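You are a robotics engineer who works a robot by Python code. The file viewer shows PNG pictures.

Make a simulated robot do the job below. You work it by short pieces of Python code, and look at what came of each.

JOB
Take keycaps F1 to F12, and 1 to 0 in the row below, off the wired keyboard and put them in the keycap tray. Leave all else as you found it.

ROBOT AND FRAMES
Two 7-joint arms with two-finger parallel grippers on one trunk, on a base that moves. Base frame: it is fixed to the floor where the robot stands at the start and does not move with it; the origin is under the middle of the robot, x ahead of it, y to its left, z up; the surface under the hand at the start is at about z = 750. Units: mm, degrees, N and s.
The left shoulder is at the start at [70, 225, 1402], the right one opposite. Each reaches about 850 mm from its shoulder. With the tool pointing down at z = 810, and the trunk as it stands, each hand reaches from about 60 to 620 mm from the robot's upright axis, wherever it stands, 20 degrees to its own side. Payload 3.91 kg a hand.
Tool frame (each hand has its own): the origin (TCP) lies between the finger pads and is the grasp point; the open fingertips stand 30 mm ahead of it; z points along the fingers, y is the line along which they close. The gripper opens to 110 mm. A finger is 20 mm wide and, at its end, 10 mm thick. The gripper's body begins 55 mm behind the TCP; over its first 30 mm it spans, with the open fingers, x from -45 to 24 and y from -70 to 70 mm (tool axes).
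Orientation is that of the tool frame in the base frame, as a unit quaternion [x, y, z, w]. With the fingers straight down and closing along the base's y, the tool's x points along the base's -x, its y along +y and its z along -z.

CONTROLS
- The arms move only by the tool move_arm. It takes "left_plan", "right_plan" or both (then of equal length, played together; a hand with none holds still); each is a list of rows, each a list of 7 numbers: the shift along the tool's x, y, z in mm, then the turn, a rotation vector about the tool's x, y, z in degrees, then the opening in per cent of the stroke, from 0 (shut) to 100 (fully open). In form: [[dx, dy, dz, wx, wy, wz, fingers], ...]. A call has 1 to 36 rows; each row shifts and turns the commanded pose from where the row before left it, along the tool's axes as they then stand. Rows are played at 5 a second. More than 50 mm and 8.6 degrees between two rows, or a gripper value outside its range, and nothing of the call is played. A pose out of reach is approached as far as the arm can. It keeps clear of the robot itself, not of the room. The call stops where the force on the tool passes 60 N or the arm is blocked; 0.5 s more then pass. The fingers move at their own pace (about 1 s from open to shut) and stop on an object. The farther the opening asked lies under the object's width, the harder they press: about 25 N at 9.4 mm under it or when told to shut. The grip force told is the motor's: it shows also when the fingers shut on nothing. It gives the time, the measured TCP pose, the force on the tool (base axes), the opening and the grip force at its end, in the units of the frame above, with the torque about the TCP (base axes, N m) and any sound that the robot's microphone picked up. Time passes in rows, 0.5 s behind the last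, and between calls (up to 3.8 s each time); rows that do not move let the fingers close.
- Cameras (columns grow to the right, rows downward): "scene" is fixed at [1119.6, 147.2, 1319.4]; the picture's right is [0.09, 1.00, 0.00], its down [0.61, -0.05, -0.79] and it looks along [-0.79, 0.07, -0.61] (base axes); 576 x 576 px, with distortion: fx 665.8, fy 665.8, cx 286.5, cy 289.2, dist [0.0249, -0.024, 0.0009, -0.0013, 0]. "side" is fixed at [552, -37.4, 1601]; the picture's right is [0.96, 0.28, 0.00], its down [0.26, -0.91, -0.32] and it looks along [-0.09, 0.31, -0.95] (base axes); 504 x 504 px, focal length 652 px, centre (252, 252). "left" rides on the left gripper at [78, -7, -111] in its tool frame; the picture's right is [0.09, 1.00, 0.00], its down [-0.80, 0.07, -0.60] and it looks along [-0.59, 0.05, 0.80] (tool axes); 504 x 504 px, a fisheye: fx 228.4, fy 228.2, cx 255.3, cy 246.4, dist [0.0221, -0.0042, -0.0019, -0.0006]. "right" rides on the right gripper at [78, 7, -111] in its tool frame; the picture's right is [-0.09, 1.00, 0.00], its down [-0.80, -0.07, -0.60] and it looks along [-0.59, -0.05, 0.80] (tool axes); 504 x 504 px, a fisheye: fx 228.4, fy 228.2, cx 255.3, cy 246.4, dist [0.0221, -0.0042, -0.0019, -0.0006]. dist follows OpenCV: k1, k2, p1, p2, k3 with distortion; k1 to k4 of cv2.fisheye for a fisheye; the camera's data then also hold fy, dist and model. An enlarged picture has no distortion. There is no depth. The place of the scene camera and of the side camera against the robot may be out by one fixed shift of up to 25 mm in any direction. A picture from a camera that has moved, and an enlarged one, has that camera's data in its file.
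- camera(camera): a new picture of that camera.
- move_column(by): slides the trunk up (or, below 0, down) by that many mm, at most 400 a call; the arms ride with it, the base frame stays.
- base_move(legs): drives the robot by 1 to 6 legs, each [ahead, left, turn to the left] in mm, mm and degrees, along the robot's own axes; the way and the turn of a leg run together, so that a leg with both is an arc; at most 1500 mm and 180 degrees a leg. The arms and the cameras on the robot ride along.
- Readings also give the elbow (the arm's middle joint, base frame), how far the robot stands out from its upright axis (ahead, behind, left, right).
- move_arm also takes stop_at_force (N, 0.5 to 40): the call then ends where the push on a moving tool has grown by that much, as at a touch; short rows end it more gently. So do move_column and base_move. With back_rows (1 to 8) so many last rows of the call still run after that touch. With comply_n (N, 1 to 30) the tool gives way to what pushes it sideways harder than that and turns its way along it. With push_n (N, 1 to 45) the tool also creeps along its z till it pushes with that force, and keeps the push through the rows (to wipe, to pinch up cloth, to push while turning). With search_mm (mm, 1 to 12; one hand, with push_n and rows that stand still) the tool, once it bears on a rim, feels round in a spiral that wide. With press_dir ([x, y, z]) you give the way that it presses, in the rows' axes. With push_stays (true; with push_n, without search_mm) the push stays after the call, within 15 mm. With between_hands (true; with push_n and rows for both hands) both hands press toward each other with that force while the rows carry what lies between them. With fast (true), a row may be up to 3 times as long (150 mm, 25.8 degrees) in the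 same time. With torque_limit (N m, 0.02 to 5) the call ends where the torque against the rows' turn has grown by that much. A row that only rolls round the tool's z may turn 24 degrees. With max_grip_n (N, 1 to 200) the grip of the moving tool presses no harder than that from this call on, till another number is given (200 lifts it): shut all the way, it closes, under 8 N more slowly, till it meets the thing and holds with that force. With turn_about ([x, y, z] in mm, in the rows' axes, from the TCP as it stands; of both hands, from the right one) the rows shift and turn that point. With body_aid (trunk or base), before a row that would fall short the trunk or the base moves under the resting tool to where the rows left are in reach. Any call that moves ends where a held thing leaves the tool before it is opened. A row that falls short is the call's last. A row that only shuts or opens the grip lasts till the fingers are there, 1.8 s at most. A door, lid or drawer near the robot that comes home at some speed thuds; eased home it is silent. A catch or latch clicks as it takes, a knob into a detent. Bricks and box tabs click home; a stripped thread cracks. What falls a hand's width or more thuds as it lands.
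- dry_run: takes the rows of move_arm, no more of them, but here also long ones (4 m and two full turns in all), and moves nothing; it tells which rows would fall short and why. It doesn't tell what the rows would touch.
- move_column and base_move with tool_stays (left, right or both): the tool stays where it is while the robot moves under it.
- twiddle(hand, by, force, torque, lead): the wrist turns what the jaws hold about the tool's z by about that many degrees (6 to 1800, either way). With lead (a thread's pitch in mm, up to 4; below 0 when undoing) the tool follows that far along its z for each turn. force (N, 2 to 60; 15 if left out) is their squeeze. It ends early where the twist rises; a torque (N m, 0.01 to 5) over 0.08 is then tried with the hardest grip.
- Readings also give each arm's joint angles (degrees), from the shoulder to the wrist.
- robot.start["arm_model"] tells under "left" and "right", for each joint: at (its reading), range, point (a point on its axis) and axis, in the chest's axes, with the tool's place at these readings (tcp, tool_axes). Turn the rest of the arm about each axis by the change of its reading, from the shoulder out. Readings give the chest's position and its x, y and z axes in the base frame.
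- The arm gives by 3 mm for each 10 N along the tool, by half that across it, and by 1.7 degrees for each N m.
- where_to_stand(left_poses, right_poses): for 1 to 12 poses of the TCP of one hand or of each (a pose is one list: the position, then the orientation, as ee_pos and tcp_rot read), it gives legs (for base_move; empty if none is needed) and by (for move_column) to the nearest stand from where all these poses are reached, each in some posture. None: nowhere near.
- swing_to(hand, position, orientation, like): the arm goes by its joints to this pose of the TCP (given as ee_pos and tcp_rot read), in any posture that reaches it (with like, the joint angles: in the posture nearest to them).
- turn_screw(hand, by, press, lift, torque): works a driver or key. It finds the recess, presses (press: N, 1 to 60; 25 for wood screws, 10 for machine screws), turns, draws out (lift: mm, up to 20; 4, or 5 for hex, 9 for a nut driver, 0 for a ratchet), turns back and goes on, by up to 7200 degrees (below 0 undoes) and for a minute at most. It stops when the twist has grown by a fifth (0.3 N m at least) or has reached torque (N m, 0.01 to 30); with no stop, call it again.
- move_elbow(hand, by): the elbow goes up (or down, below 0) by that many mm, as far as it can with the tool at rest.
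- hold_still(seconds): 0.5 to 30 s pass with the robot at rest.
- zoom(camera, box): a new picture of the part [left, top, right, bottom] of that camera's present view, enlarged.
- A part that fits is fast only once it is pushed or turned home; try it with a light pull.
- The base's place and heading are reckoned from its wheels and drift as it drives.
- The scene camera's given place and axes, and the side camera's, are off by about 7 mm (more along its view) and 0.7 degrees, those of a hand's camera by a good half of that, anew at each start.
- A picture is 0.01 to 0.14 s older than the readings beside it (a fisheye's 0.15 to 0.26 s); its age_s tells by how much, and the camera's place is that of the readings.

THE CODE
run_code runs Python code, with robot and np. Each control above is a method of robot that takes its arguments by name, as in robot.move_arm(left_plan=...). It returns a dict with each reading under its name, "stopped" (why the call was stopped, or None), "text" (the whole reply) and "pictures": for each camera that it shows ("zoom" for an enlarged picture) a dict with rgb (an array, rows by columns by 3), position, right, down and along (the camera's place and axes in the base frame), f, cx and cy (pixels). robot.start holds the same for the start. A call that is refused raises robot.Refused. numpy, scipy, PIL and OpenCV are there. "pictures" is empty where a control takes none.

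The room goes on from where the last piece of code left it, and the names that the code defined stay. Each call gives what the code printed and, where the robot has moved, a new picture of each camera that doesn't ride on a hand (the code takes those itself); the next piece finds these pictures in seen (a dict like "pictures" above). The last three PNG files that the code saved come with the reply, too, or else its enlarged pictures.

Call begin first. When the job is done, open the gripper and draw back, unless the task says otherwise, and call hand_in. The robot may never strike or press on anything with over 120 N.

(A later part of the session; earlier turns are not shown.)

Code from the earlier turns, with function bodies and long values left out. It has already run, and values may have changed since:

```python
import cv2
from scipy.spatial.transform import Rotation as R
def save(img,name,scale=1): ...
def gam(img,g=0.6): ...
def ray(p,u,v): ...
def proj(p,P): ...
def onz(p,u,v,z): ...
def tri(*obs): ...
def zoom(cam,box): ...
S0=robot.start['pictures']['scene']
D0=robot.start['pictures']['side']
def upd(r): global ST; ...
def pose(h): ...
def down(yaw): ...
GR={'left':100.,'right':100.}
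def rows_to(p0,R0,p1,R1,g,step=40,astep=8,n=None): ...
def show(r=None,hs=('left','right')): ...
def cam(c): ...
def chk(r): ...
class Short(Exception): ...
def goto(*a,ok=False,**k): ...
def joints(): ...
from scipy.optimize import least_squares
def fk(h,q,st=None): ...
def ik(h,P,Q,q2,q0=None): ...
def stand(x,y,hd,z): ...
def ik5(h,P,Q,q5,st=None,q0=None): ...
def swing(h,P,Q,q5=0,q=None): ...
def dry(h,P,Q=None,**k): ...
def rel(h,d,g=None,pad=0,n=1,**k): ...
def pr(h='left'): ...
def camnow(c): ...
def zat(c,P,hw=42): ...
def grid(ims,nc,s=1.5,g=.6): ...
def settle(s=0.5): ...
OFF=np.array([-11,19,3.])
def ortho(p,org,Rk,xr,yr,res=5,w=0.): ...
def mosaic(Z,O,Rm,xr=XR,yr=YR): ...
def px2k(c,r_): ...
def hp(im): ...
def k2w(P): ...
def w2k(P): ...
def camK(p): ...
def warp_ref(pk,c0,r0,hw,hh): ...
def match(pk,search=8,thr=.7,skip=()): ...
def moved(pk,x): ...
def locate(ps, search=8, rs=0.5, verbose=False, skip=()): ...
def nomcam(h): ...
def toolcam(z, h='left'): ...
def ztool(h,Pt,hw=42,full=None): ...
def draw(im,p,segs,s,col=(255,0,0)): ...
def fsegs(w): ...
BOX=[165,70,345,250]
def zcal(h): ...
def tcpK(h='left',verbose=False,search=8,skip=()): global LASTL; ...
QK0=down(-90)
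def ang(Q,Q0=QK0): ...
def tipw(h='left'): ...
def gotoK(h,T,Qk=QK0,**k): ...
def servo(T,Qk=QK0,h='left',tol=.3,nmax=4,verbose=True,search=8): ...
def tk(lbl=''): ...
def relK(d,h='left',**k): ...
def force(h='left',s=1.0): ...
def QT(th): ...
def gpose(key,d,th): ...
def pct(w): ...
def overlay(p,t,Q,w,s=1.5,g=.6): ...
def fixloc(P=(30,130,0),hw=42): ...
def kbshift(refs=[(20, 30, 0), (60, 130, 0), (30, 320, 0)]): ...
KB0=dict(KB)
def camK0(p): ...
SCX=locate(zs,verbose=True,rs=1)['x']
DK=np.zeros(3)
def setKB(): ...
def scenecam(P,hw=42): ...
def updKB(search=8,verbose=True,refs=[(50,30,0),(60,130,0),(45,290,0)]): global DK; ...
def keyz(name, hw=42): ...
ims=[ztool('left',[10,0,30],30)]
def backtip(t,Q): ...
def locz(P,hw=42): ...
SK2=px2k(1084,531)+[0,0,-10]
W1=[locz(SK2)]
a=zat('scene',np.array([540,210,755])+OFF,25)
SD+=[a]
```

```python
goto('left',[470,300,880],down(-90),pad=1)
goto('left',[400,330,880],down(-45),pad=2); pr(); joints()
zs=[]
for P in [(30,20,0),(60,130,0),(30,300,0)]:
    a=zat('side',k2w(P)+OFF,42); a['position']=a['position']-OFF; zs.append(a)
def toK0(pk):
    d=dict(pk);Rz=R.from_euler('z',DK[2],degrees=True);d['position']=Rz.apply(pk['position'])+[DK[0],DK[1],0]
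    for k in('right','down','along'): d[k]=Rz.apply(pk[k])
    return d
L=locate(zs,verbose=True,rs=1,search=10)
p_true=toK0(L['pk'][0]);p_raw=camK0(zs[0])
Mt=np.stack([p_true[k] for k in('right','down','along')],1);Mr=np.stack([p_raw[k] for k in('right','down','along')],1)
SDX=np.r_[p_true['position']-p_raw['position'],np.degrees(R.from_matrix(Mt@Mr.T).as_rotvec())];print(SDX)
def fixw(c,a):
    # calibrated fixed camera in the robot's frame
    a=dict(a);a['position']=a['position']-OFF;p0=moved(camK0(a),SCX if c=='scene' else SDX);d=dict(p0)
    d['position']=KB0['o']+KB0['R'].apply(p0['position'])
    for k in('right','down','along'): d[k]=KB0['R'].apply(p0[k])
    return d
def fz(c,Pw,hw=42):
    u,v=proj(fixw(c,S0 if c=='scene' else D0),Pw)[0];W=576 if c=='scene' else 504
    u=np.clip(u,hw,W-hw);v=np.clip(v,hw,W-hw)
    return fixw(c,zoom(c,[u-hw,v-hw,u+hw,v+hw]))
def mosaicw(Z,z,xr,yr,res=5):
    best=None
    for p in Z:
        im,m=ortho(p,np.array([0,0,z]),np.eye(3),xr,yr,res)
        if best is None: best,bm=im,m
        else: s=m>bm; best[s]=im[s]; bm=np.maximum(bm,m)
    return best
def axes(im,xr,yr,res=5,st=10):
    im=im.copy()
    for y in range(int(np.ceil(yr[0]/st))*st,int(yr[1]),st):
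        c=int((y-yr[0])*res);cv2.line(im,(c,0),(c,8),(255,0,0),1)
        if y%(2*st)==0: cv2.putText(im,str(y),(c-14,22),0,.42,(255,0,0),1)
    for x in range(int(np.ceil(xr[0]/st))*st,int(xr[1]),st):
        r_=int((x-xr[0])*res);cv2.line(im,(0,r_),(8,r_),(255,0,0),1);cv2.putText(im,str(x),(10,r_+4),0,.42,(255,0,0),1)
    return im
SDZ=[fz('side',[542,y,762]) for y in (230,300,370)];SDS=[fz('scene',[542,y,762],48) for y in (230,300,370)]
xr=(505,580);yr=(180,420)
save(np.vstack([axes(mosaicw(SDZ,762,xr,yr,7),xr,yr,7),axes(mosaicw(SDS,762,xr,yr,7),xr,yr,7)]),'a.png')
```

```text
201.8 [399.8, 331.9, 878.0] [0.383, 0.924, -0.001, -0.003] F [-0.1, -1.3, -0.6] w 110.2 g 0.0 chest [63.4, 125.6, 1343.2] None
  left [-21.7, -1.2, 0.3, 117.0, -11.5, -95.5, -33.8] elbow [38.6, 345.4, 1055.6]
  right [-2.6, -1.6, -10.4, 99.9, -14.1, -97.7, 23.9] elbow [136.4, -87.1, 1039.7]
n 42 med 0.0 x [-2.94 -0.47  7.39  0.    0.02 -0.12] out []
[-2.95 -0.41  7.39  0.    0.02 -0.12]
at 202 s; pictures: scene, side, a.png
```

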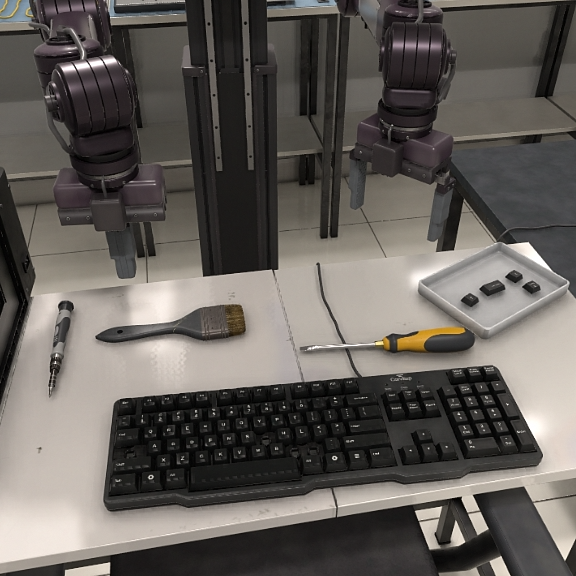

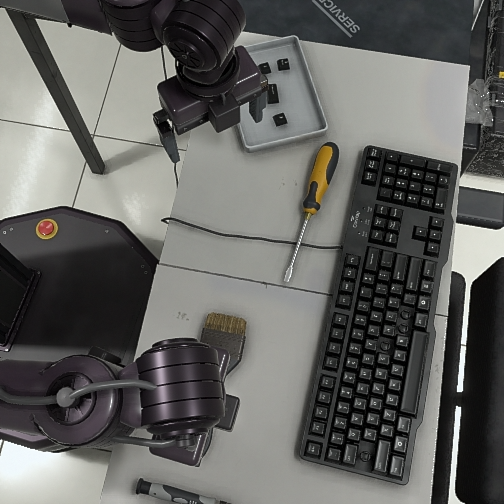

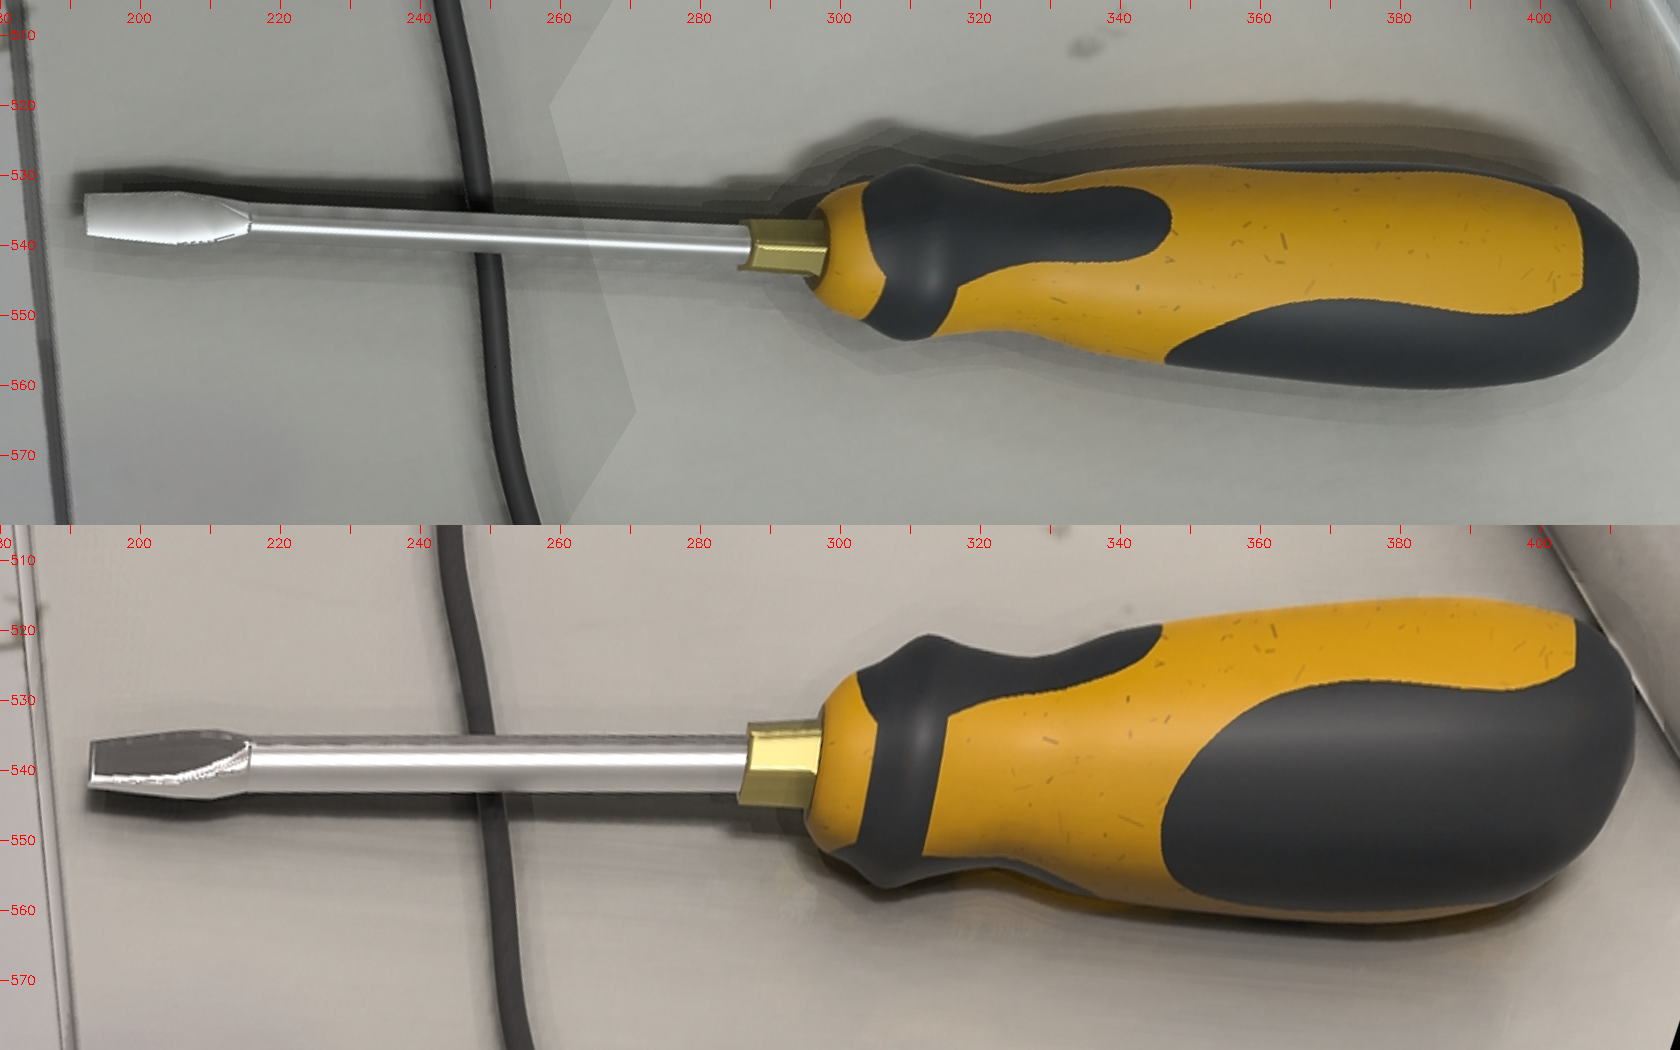

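```python
SD0=dict(tip=np.array([535.7,193,758.5]),end=np.array([545.3,413,768.5]))
def QS(yaw,pitch,roll=0):
    # tool z along the driver; roll 0: tool x (camera) to the right (-Y), tool y down; roll<0 brings the camera up
    M=np.array([[0,-1,0],[0,0,-1],[1,0,0]],float).T
    return R.from_euler('z',yaw,degrees=True)*R.from_euler('y',pitch,degrees=True)*R.from_euler('x',roll,degrees=True)*R.from_matrix(M)
def scanq(h,P,Q,st=None,q5s=(-70,-50,-30,-10,10,30,50),q0=None):
    out=[]
    for q5 in q5s:
        q,c,e=ik5(h,P,Q,q5,st,q0=q0 or [-20,10,-30,100,q5,0,0])
        if c<1: out.append((q,e))
    return out
def ikq2(h,P,Q,q2,st=None,q0=None):
    P=np.array(P,float);best=None
    for q7 in (90,-90):
        def f(q):
            p,Qq,_=fk(h,q,st); return np.r_[p-P,300*(Q.inv()*Qq).as_rotvec(),3*(q[1]-q2)]
        s=least_squares(f,np.array(q0 if q0 is not None else [-20,q2,-30,100,0,0,q7],float),method='lm',max_nfev=300)
        if best is None or s.cost<best.cost-1e-6: best=s
    q=best.x.copy();q[6]=(q[6]+180)%360-180
    return q,best.cost,fk(h,q,st)[2][3]
for y in (15,80,140,190,240):
    for p_ in (25,):
        Q=QS(3,p_);P=np.array([608,y,768])-Q.apply([0,0,180])
        for q2 in (0,15,30):
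            q,c,e=ikq2('right',P,Q,q2);print(y,p_,q.round(0),round(c,1),e.round(0))
print('handover')
for yaw in (0,30,45):
  for C in ([560,170,880],[520,200,880]):
    Q=QS(yaw,10);d=Q.apply([0,0,1]);P=np.array(C)-50*d
    q,c,e=ikq2('right',P,Q,15)
    Ql=R.from_euler('z',yaw,degrees=True)*R.from_euler('y',10,degrees=True)*down(0)
    ql,cl,el=ik5('left',C,Ql,0)
    print(yaw,C,'R',q.round(0),round(c,1),e.round(0),'L',ql.round(0),round(cl,1))
```

```text
15 25 [-36.  -0. -18. 101.  15.   1. -95.] 0.0 [ -32.  -93. 1090.]
15 25 [-29.  15. -34.  99.  32.  -4. -81.] 0.0 [   3. -166. 1079.]
15 25 [-12.  30. -60.  97.  52. -14. -66.] 0.0 [  84. -235. 1078.]
80 25 [-30.   0. -31.  95.  28.   1. -94.] 0.0 [  -8.  -89. 1076.]
80 25 [-17.  15. -53.  92.  48.  -9. -78.] 0.0 [  56. -162. 1058.]
80 25 [ 13.  27. -94.  90.  70. -31. -57.] 84.0 [ 188. -217. 1073.]
140 25 [-21.  -0. -46.  87.  43.  -1. -89.] 0.0 [  34.  -85. 1059.]
140 25 [ 13.  14. -94.  80.  73. -33. -60.] 3.5 [ 193. -155. 1055.]
140 25 [ 13.  20. -94.  86.  70. -33. -59.] 734.2 [ 194. -184. 1062.]
190 25 [ -7.  -0. -66.  76.  60. -11. -78.] 0.0 [ 100.  -82. 1045.]
190 25 [ 14.   9. -95.  76.  72. -35. -60.] 295.0 [ 198. -126. 1052.]
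190 25 [ 14.  14. -95.  83.  69. -35. -59.] 1791.9 [ 200. -155. 1056.]
240 25 [ 15.  -3. -98.  64.  73. -38. -58.] 65.8 [ 203.  -65. 1054.]
240 25 [ 15.   3. -97.  71.  71. -37. -59.] 1072.4 [ 204.  -96. 1052.]
240 25 [ 15.   8. -96.  78.  68. -36. -58.] 3338.5 [ 207. -125. 1054.]
handover
0 [560, 170, 880] R [ 18.   7. -93.  71.  77. -26. -59.] 492.8 [ 221. -117. 1057.] L [  21.  -10.  -17.   69.   -0. -101.   20.] 0.0
0 [520, 200, 880] R [ 12.   4. -92.  71.  79. -21. -65.] 932.2 [ 192. -101. 1049.] L [  12.   -7.  -16.   82.   -0. -104.   18.] 0.0
30 [560, 170, 880] R [ -8.  15. -44.  88.  14.   7. -81.] 0.0 [ 100. -164. 1051.] L [ 18. -12. -12.  72.   0. -99.  46.] 0.0
30 [520, 200, 880] R [-10.  15. -52.  89.  23.   6. -82.] 0.0 [  91. -163. 1052.] L [   9.   -9.  -12.   84.   -0. -102.   44.] 0.0
45 [560, 170, 880] R [ -8.  15. -29.  87. -16.   9. -86.] 0.0 [ 106. -168. 1051.] L [ 17. -12. -11.  74.   0. -98.  59.] 0.0
45 [520, 200, 880] R [-12.  15. -34.  90.  -9.   9. -88.] 0.0 [  84. -167. 1054.] L [   8.  -10.  -10.   86.   -0. -101.   57.] 0.0
at 202 s; pictures: none, as the robot has not moved
```

```python
KB0['o']=KB0['o']-[0,0,1.9]; OFF=OFF+[0,0,1.9]; setKB(); updKB()
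for k in SD0: SD0[k]=SD0[k]-[0,0,1.9]
dsd=(SD0['tip']-SD0['end']);dsd/=np.linalg.norm(dsd)
xt=-dsd; zt=np.array([0,0,-1.]);zt-=xt*(zt@xt);zt/=np.linalg.norm(zt)
QPICK=R.from_matrix(np.stack([xt,np.cross(zt,xt),zt],1))
CPICK=SD0['tip']-130*dsd; PPICK=CPICK-zt*21; print(CPICK,PPICK)
goto('left',PPICK+[0,0,70],QPICK,g=pct(50),pad=2)
goto('left',PPICK+[0,0,25],QPICK,pad=3); pr()
z=ztool('left',[0,0,45],70)
save(grid([z,fz('scene',CPICK,50)],2,1.5,.8),'a.png')
```

```text
kb: n 41 res 0.02 step [-0.   -0.    0.01] total [ 5.41  0.88 -1.18]
[541.36 322.74 762.5 ] [541.32 321.79 783.48]
205.8 [542.9, 322.0, 809.3] [0.721, 0.693, 0.016, -0.014] F [0.7, -0.6, 0.0] w 52.9 g 0.1 chest [65.2, 125.1, 1342.2] None
at 206 s; pictures: scene, side, a.png
```

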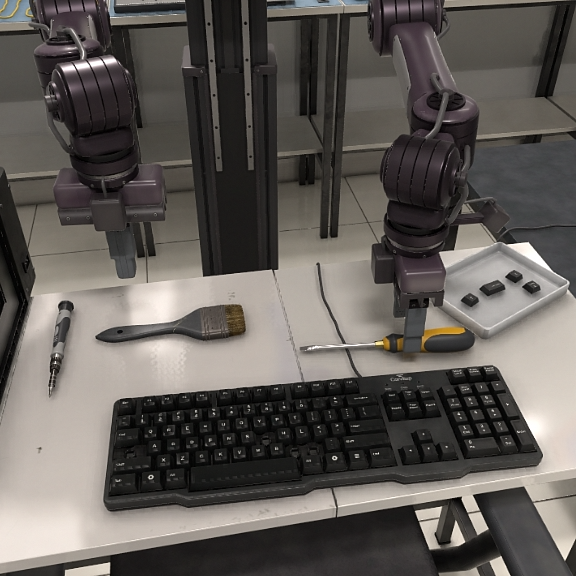

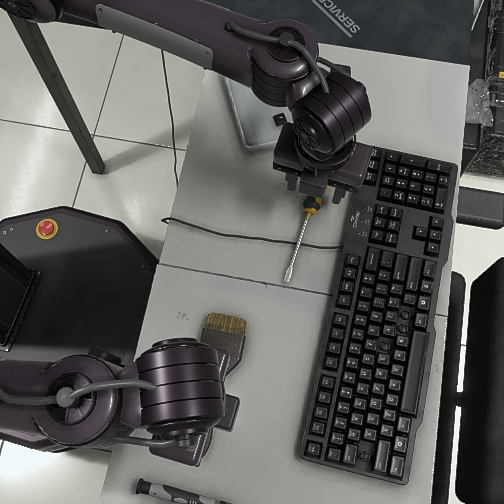

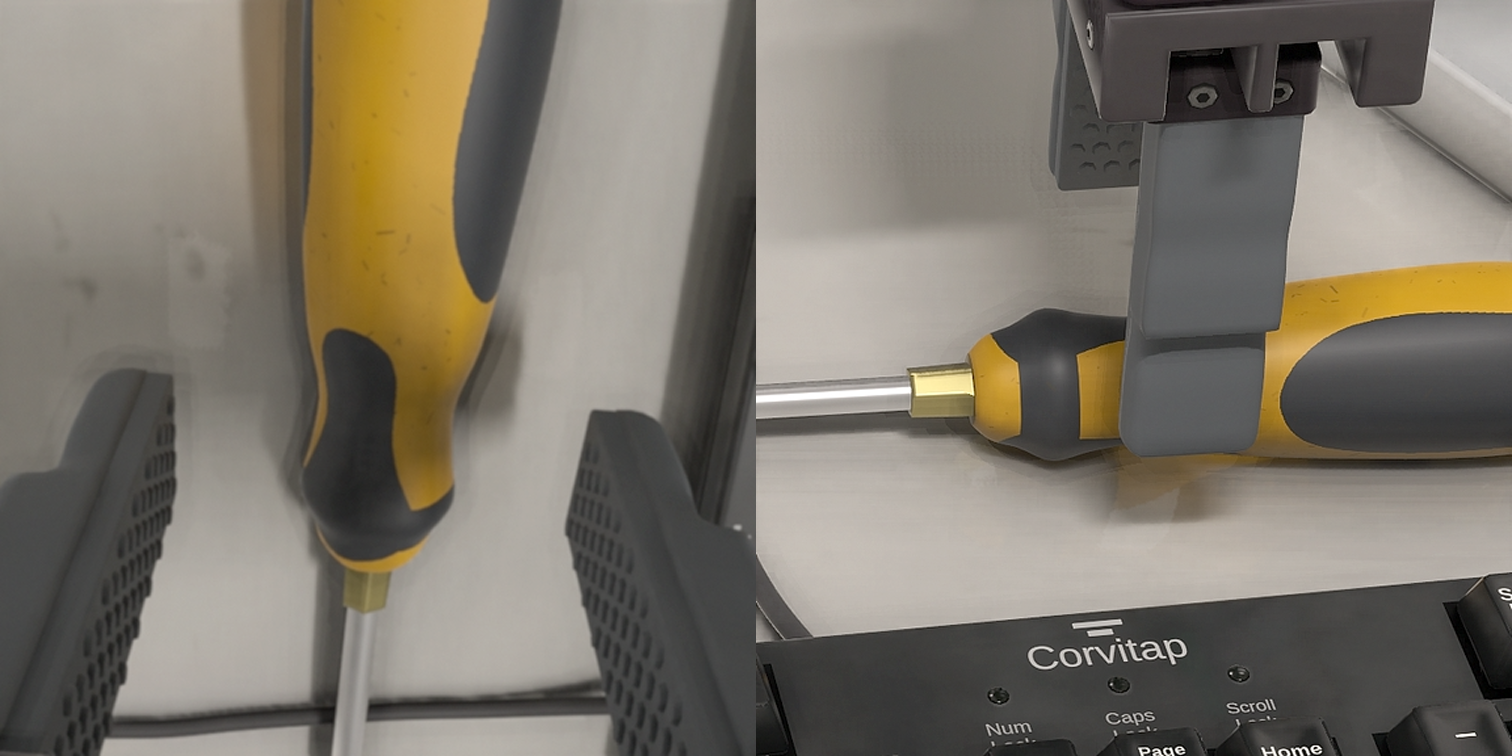

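```python
rel('left',zt*25.5,pad=2,n=2,stop_at_force=5); pr()
rel('left',[0,0,0],g=0,pad=7,max_grip_n=200); pr()
PICKED=pose('left')
rel('left',[0,0,25],n=2,pad=2); pr(); print(force())
rel('left',[0,0,50],n=2,pad=2); pr()
z=ztool('left',[0,0,30],90)
save(grid([z,fz('scene',CPICK+[0,-20,75],110)],2,1.5,.8),'a.png')
```

```text
207.3 [543.1, 324.1, 783.3] [0.72, 0.693, 0.017, -0.013] F [-0.5, 0.5, -0.4] w 49.7 g 0.1 chest [65.2, 125.1, 1342.2] None
209.8 [542.8, 324.3, 783.5] [0.721, 0.693, 0.016, -0.014] F [-0.4, 1.1, 1.6] w 25.8 g 25.8 chest [64.9, 125.1, 1342.2] None
210.6 [541.4, 324.2, 807.3] [0.721, 0.693, 0.016, -0.014] F [0.7, -0.8, -0.4] w 25.8 g 25.2 chest [65.3, 125.1, 1342.2] None
[ 0.1  -0.14 -0.58]
212.5 [544.3, 324.9, 858.0] [0.721, 0.693, 0.016, -0.014] F [0.4, -0.6, -1.5] w 25.8 g 25.0 chest [65.5, 125.0, 1342.2] None
at 213 s; pictures: scene, side, a.png
```

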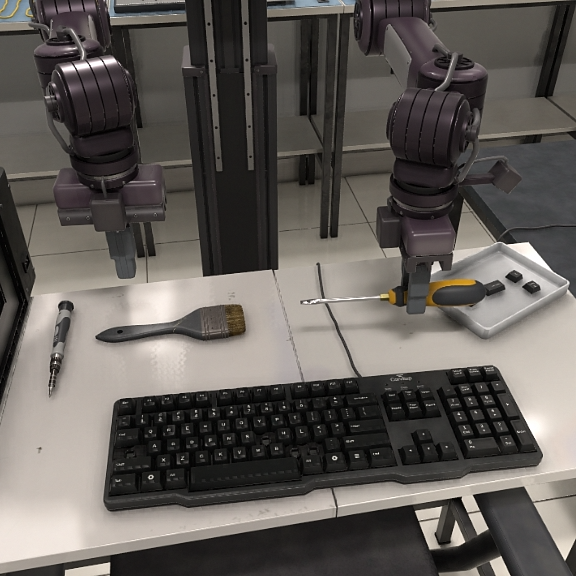

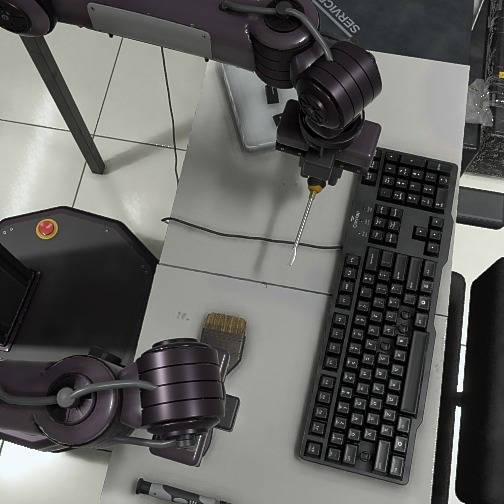

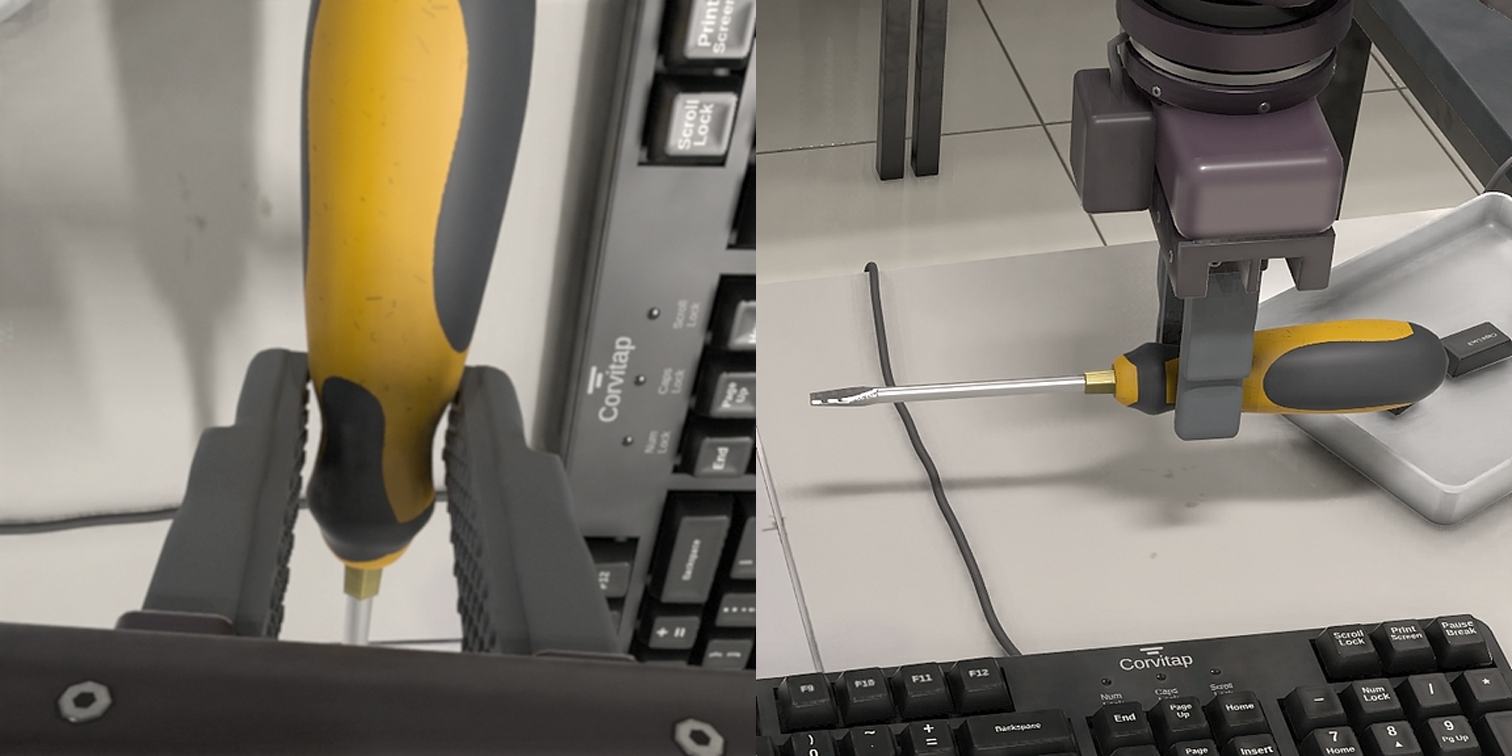

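```python
CH=np.array([560,250,860.])
QHL=R.from_euler('z',45,degrees=True)*R.from_euler('y',8,degrees=True)*down(0)
PHL=CH-QHL.apply([0,0,21])
print(dry('left',[545,320,870],down(45)))
goto('left',[545,320,870],down(45),pad=1); joints()
print(dry('left',PHL,QHL))
QHR=QS(45,8); dH=QHR.apply([0,0,1]); PHR=CH-50*dH
for P in (PHR-110*dH,PHR): print(P,ikq2('right',P,QHR,12))
print(dry('right',PHR-110*dH,QHR))
```

```text
left hand would fall short: row 13, 14, 15, 16, 17, 18 (row 13: the arm would meet the robot's body; short by 0.0 mm and 4.0 degrees; another posture of the arm reaches the last pose; with body_aid the robot looks for a place from which the rows are in reach)
  !! left hand out of reach, approached as far as the arm can: row 13 (row 13: the arm would meet the robot's body; short by 1.0 mm and 4.0 degrees)
t 216.9 stopped None
  left [542.5 320.3 866.1] z [-0.007, 0.022, -1.0] x [-0.999, -0.05, 0.005] F [-0.1  1.1 -1. ] w 25.8 g 25.1
  right [486.8  -7.7 877.3] z [-0.002, 0.002, -1.0] x [-1.0, -0.002, 0.002] F [0.5 0.2 0.3] w 0.0 g 17.7
Traceback (most recent call last):
  File "code44", line 6, in <module>
    goto('left',[545,320,870],down(45),pad=1); joints()
    ~~~~^^^^^^^^^^^^^^^^^^^^^^^^^^^^^^^^^^^^^
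  File "code11", line 6, in goto
    show(); raise Short(str(r['stopped']))
            ^^^^^^^^^^^^^^^^^^^^^^^^^^^^^^
Short: None
at 217 s; pictures: scene, side
```

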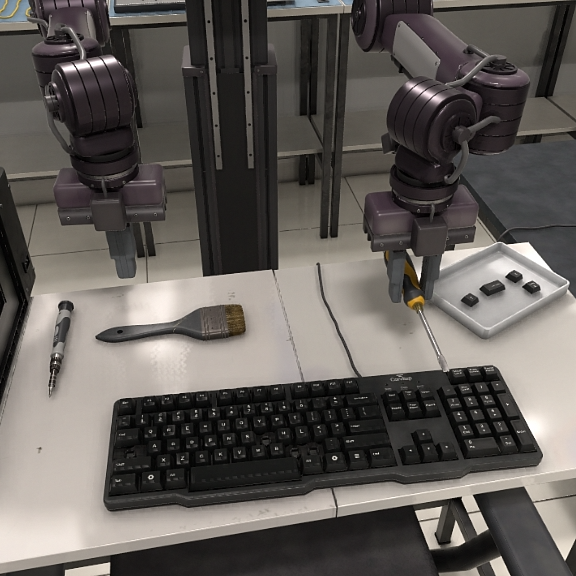

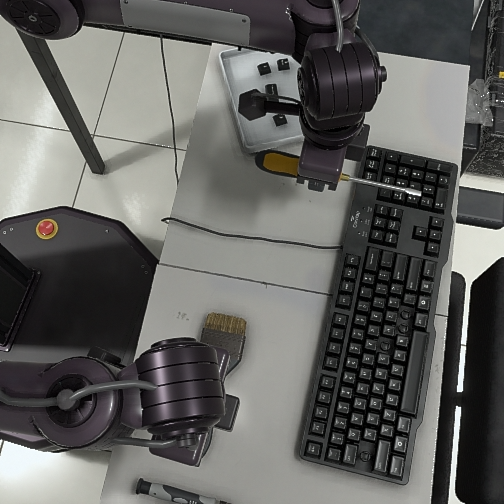

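```python
joints()
def goto(h,p1,R1=None,g=None,step=40,astep=8,n=None,pad=0,**kw):
    p0,R0=pose(h)
    if R1 is None: R1=R0
    if g is None: g=GR[h]
    rows=rows_to(p0,R0,p1,R1,g,step,astep,n)+[[0,0,0,0,0,0,float(g)]]*pad
    return play(h,rows,**kw)
def play(h,rows,check=True,**kw):
    if check:
        t=robot.dry_run(**{h+'_plan':rows})['text']
        if 'fall short' in t: raise Short('dry: '+t)
    GR[h]=rows[-1][6]
    r=chk(upd(robot.move_arm(**{h+'_plan':rows},**kw)))
    if 'out of reach' in r['text'] or (r['stopped'] and 'stop_at_force' not in kw and 'torque_limit' not in kw):
        show(); raise Short(str(r['stopped']))
    return r
for q5 in(-20,0,20): print(ik5('left',PHL,QHL,q5))
for P,Q in [(pose('left')[0]+[0,0,-15],pose('left')[1]),(pose('left')[0]+[20,0,0],pose('left')[1]),(pose('left')[0],down(-15))]: print(dry('left',P,Q))
try: swing('left',PHL+[0,0,10],QHL,0)
except robot.Refused as e: print(e)
show();joints()
```

```text
left [14.1, -2.0, 9.4, 78.2, -71.3, -95.7, 65.7] elbow [223.2, 343.4, 1063.5]
  right [-2.8, -1.5, -10.1, 99.0, -15.8, -96.6, 25.3] elbow [135.4, -85.7, 1049.5]
(array([ 14.26,  -8.85,   1.36,  78.89, -20.  , -99.16,  66.48]), np.float64(5.674212599883002e-26), array([ 225.39,  303.25, 1065.95]))
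(array([ 13.61,  -7.45,  -4.18,  79.8 ,  -0.  , -98.97,  51.39]), np.float64(3.786731601772903e-26), array([ 222.32,  308.6 , 1064.15]))
(array([ 14.45,  -6.16,  -9.52,  78.89,  20.  , -99.16,  36.3 ]), np.float64(3.514139085102324e-26), array([ 226.47,  313.46, 1064.82]))
every row is in reach
every row is in reach
every row is in reach
like [  13.66   -7.5    -4.29   81.32   -0.   -100.54   51.53] 1.916987057359807e-26 [ 222.56  308.32 1064.27]
t 219.2 stopped None
  left [562.  252.4 890.1] z [-0.097, -0.099, -0.99] x [-0.7, -0.7, 0.139] F [-0.4 -0.1 -1.4] w 25.8 g 25.1
  right [487.   -8.1 877.1] z [-0.002, 0.004, -1.0] x [-1.0, -0.002, 0.002] F [ 0.3  0.2 -0.9] w 0.0 g 17.1
  left [13.2, -8.0, -2.9, 82.1, -5.6, -100.7, 55.9] elbow [221.5, 306.4, 1063.4]
  right [-2.8, -1.5, -10.1, 99.1, -15.7, -96.7, 25.3] elbow [135.4, -85.7, 1049.5]
at 219 s; pictures: scene, side
```

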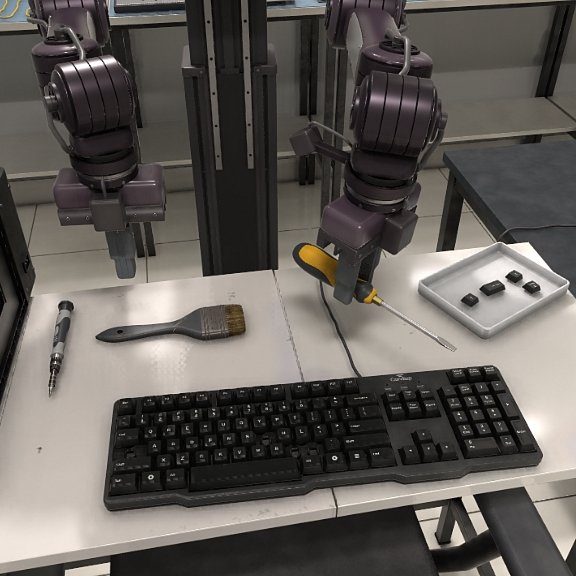

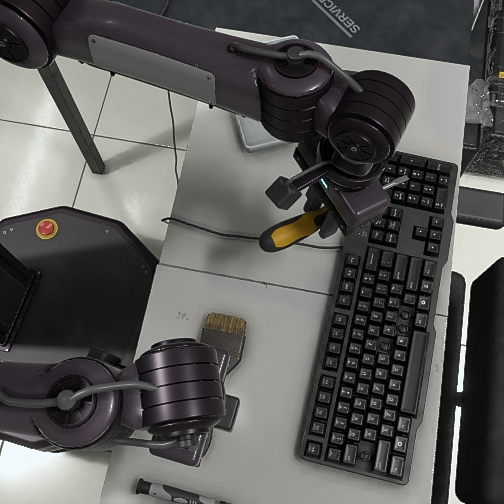

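```python
pl,Ql=pose('left'); Cn=pl+Ql.apply([0,0,21]); dn=-Ql.apply([1,0,0])
tipn=Cn+132*dn; endn=Cn-88*dn; print(Cn,tipn,endn)
PRE=Cn-48*dn-110*dn
q,c,e=ikq2('right',PRE,QHR,12);print(PRE,q,c,e)
print(dry('right',PRE,QHR))
A=[fz('side',tipn,20),fz('scene',tipn,20),fz('side',endn,25),fz('scene',endn,25)]
ims=[]
for p in A:
    im=cv2.resize(gam(p['rgb'],.8),None,fx=1.4,fy=1.4);draw(im,p,[(tipn,endn)],1.4);ims.append(cv2.resize(im,(700,700)))
save(np.vstack([np.hstack(ims[:2]),np.hstack(ims[2:])]),'a.png')
```

```text
[559.96 250.33 869.3 ] [652.38 342.78 851.02] [498.34 188.7  881.49]
Traceback (most recent call last):
  File "code46", line 5, in <module>
    q,c,e=ikq2('right',PRE,QHR,12);print(PRE,q,c,e)
                           ^^^
NameError: name 'QHR' is not defined
at 219 s; pictures: none, as the robot has not moved
```

```python
QHR=QS(45,8); dH=QHR.apply([0,0,1])
q,c,e=ikq2('right',PRE,QHR,12);print(PRE,q,c,e)
print(ikq2('right',Cn-48*dn,QHR,12))
print(dry('right',PRE,QHR))
A=[fz('side',tipn,20),fz('scene',tipn,20),fz('side',endn,25),fz('scene',endn,25)]
ims=[]
for p in A:
    s=700/p['rgb'].shape[0];im=cv2.resize(gam(p['rgb'],.8),(700,700));draw(im,p,[(tipn,endn)],s);ims.append(im)
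save(np.vstack([np.hstack(ims[:2]),np.hstack(ims[2:])]),'a.png')
```

```text
[449.32 139.67 891.19] [-22.63  12.   -23.31  93.78 -19.77  12.92 -95.99] 4.328899485601173e-26 [  34.94 -153.46 1068.22]
(array([  3.03,  12.  , -50.05,  75.44,   3.67,  13.09, -78.59]), np.float64(3.3247633697260043e-26), array([ 160.05, -146.81, 1051.98]))
every row is in reach
at 219 s; pictures: scene, side, a.png
```

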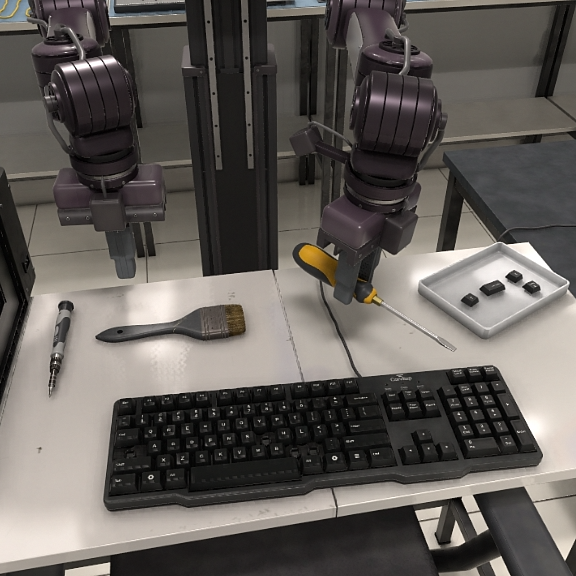

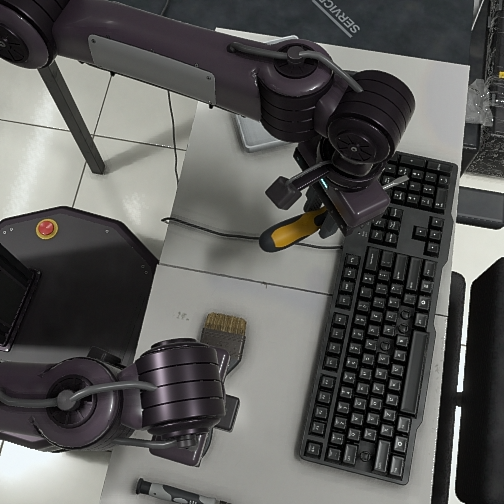

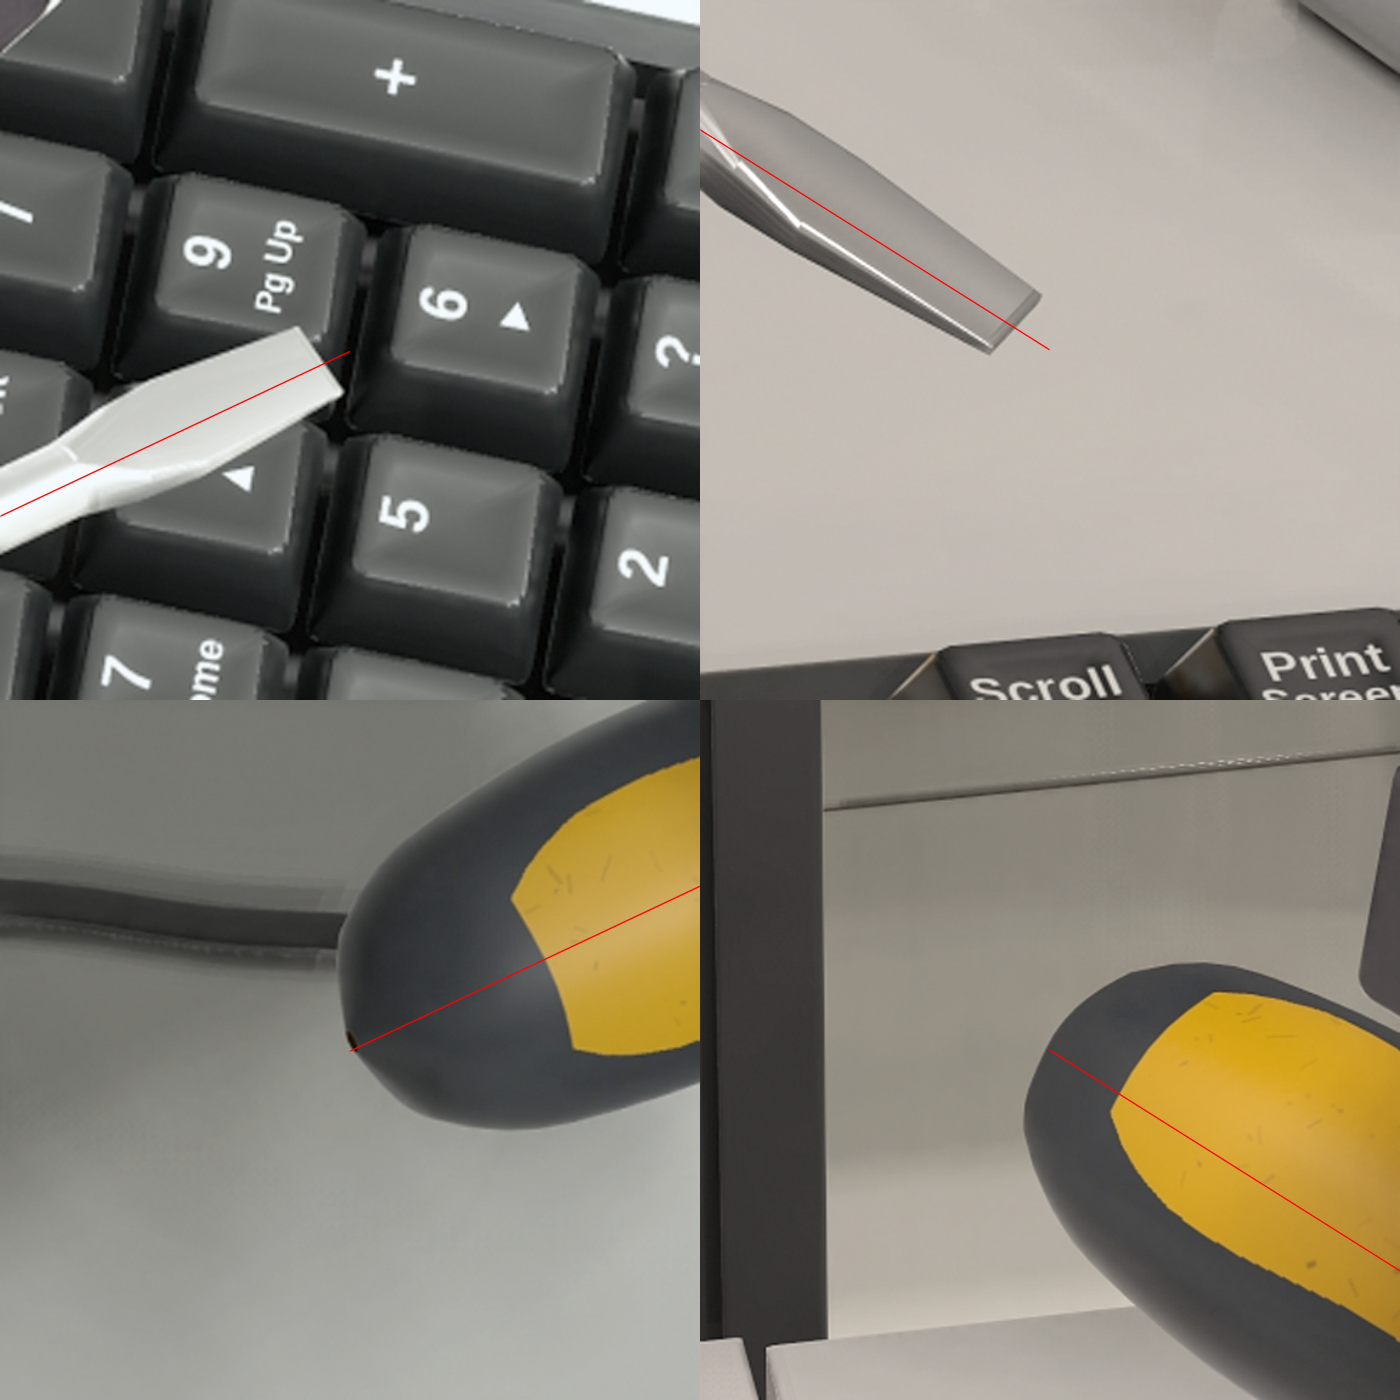

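```python
def P2(p,u,v,S=700): s=S/p['rgb'].shape[0]; return (p,(u+.5)/s-.5,(v+.5)/s-.5)
c1=tri(P2(A[0],298,328),P2(A[1],340,296));c2=tri(P2(A[0],343,393),P2(A[1],289,352));print(c1,c2)
tipm=(c1[0]+c2[0])/2; print(tipm,QHR.inv().apply(c2[0]-c1[0]))
goto('right',PRE,QHR,g=pct(56),pad=3); show(); joints()
zr=cam('right')
save(gam(zr['rgb'],.7),'a.png',2)
```

```text
(array([648.34, 343.35, 851.46]), [0.05347970072272928, 0.05347970072276755]) (array([652.55, 339.17, 851.29]), [0.016075449391351887, 0.016075449391347977])
[650.45 341.26 851.37] [5.93 0.17 0.04]
t 224.3 stopped None
  left [562.4 252.3 890.3] z [-0.098, -0.097, -0.99] x [-0.7, -0.701, 0.138] F [-0.4 -0.9 -0.1] w 25.7 g 25.0
  right [450.1 140.2 893.5] z [0.704, 0.698, -0.135] x [0.704, -0.71, 0.003] F [0.2 0.5 0.1] w 55.1 g 0.1
  left [13.3, -8.0, -3.2, 83.0, -4.6, -101.9, 55.1] elbow [218.8, 303.3, 1057.7]
  right [51.9, 21.8, -143.4, 87.4, 72.9, -18.5, -32.1] elbow [342.5, -201.4, 1156.2]
at 224 s; pictures: scene, side, a.png
```

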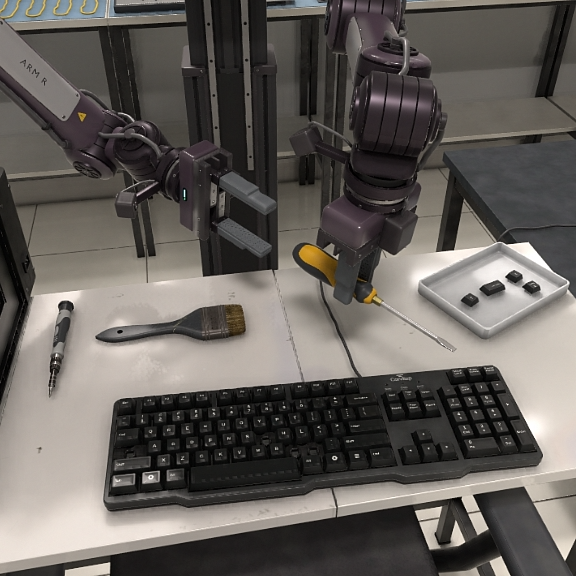

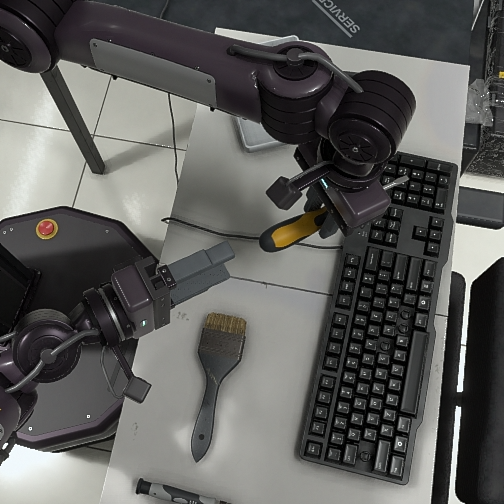

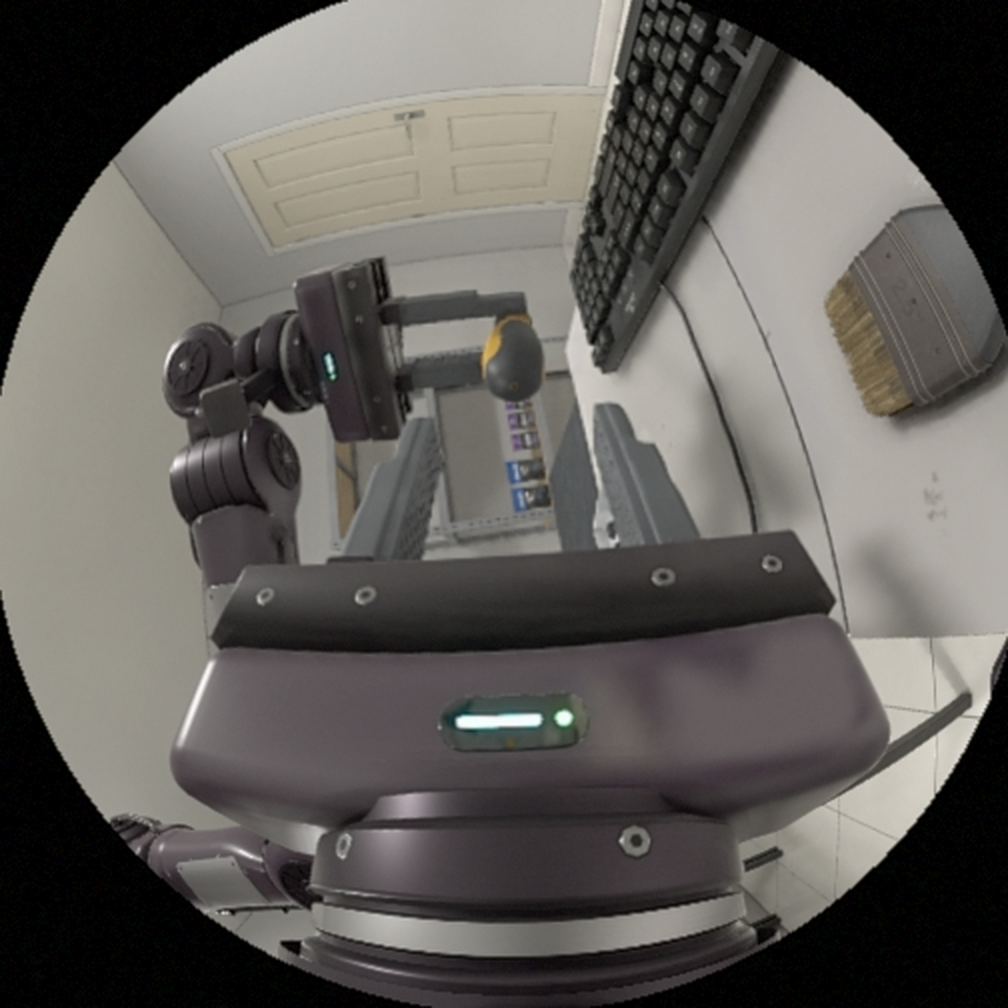

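```python
r_=chk(upd(robot.move_elbow(hand='right',by=-110))); show(); joints()
save(np.zeros((8,8,3)),'a.png')
```

```text
!! right hand out of reach, approached as far as the arm can: row 1
t 227.0 stopped None
  left [562.  252.5 890.5] z [-0.097, -0.099, -0.99] x [-0.7, -0.7, 0.139] F [ 0.  -0.7 -0.4] w 25.7 g 24.8
  right [448.8 141.2 894.6] z [0.704, 0.698, -0.135] x [0.704, -0.71, 0.003] F [-0.1  0.6 -0.4] w 55.1 g 0.1
  left [13.5, -8.0, -3.1, 82.7, -4.6, -101.8, 55.0] elbow [224.0, 306.1, 1057.7]
  right [-15.4, 24.3, -40.8, 96.2, 0.0, 13.7, -82.9] elbow [70.4, -215.2, 1069.5]
at 227 s; pictures: scene, side, a.png
```

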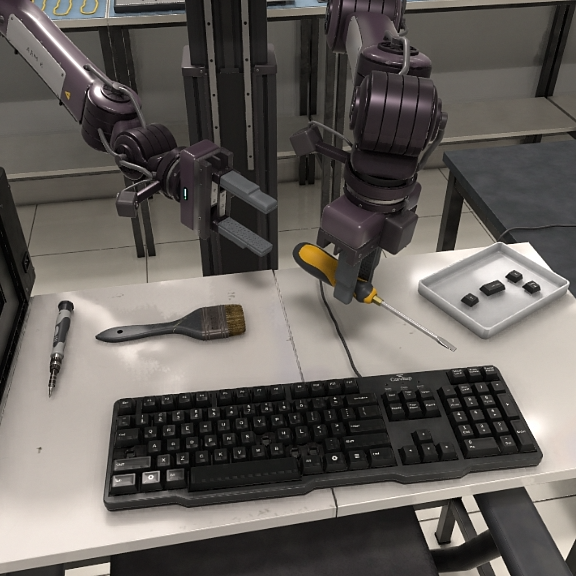

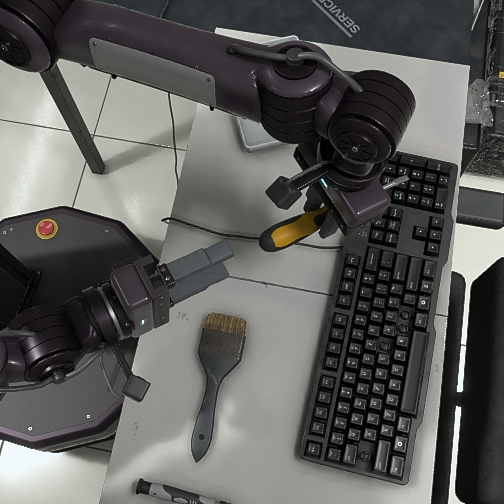

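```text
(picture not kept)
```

```python
dn=(tipm-(endn+[-.5,0,0]));dn/=np.linalg.norm(dn)
PG=tipm-182*dn; print(PG,dn,dH)
goto('right',PG-50*dn,QHR,pad=3); pr('right')
goto('right',PG,QHR,step=15,pad=3,stop_at_force=4); settle(); pr('right'); joints()
A=[fz('side',PG,60),fz('scene',PG,70),ztool('right',[0,0,10],90),ztool('left',[50,0,21],90)]
save(grid(A,2,1.4,.8),'a.png')
```

```text
[522.97 213.82 876.53] [ 0.7   0.7  -0.14] [ 0.7   0.7  -0.14]
228.3 [488.9, 179.3, 882.4] [0.697, -0.287, 0.251, -0.607] F [0.2, 0.2, 0.0] w 55.1 g 0.0 chest [64.9, 124.9, 1341.6] None
231.5 [523.6, 214.4, 875.8] [0.697, -0.287, 0.251, -0.607] F [-0.5, -0.1, -0.2] w 55.1 g 0.1 chest [64.9, 125.0, 1341.6] None
  left [13.4, -8.0, -3.1, 82.8, -4.6, -101.8, 55.0] elbow [224.0, 306.1, 1057.7]
  right [-0.6, 10.5, -44.3, 77.8, -1.5, 12.4, -83.6] elbow [143.5, -140.2, 1043.5]
at 232 s; pictures: scene, side, a.png
```

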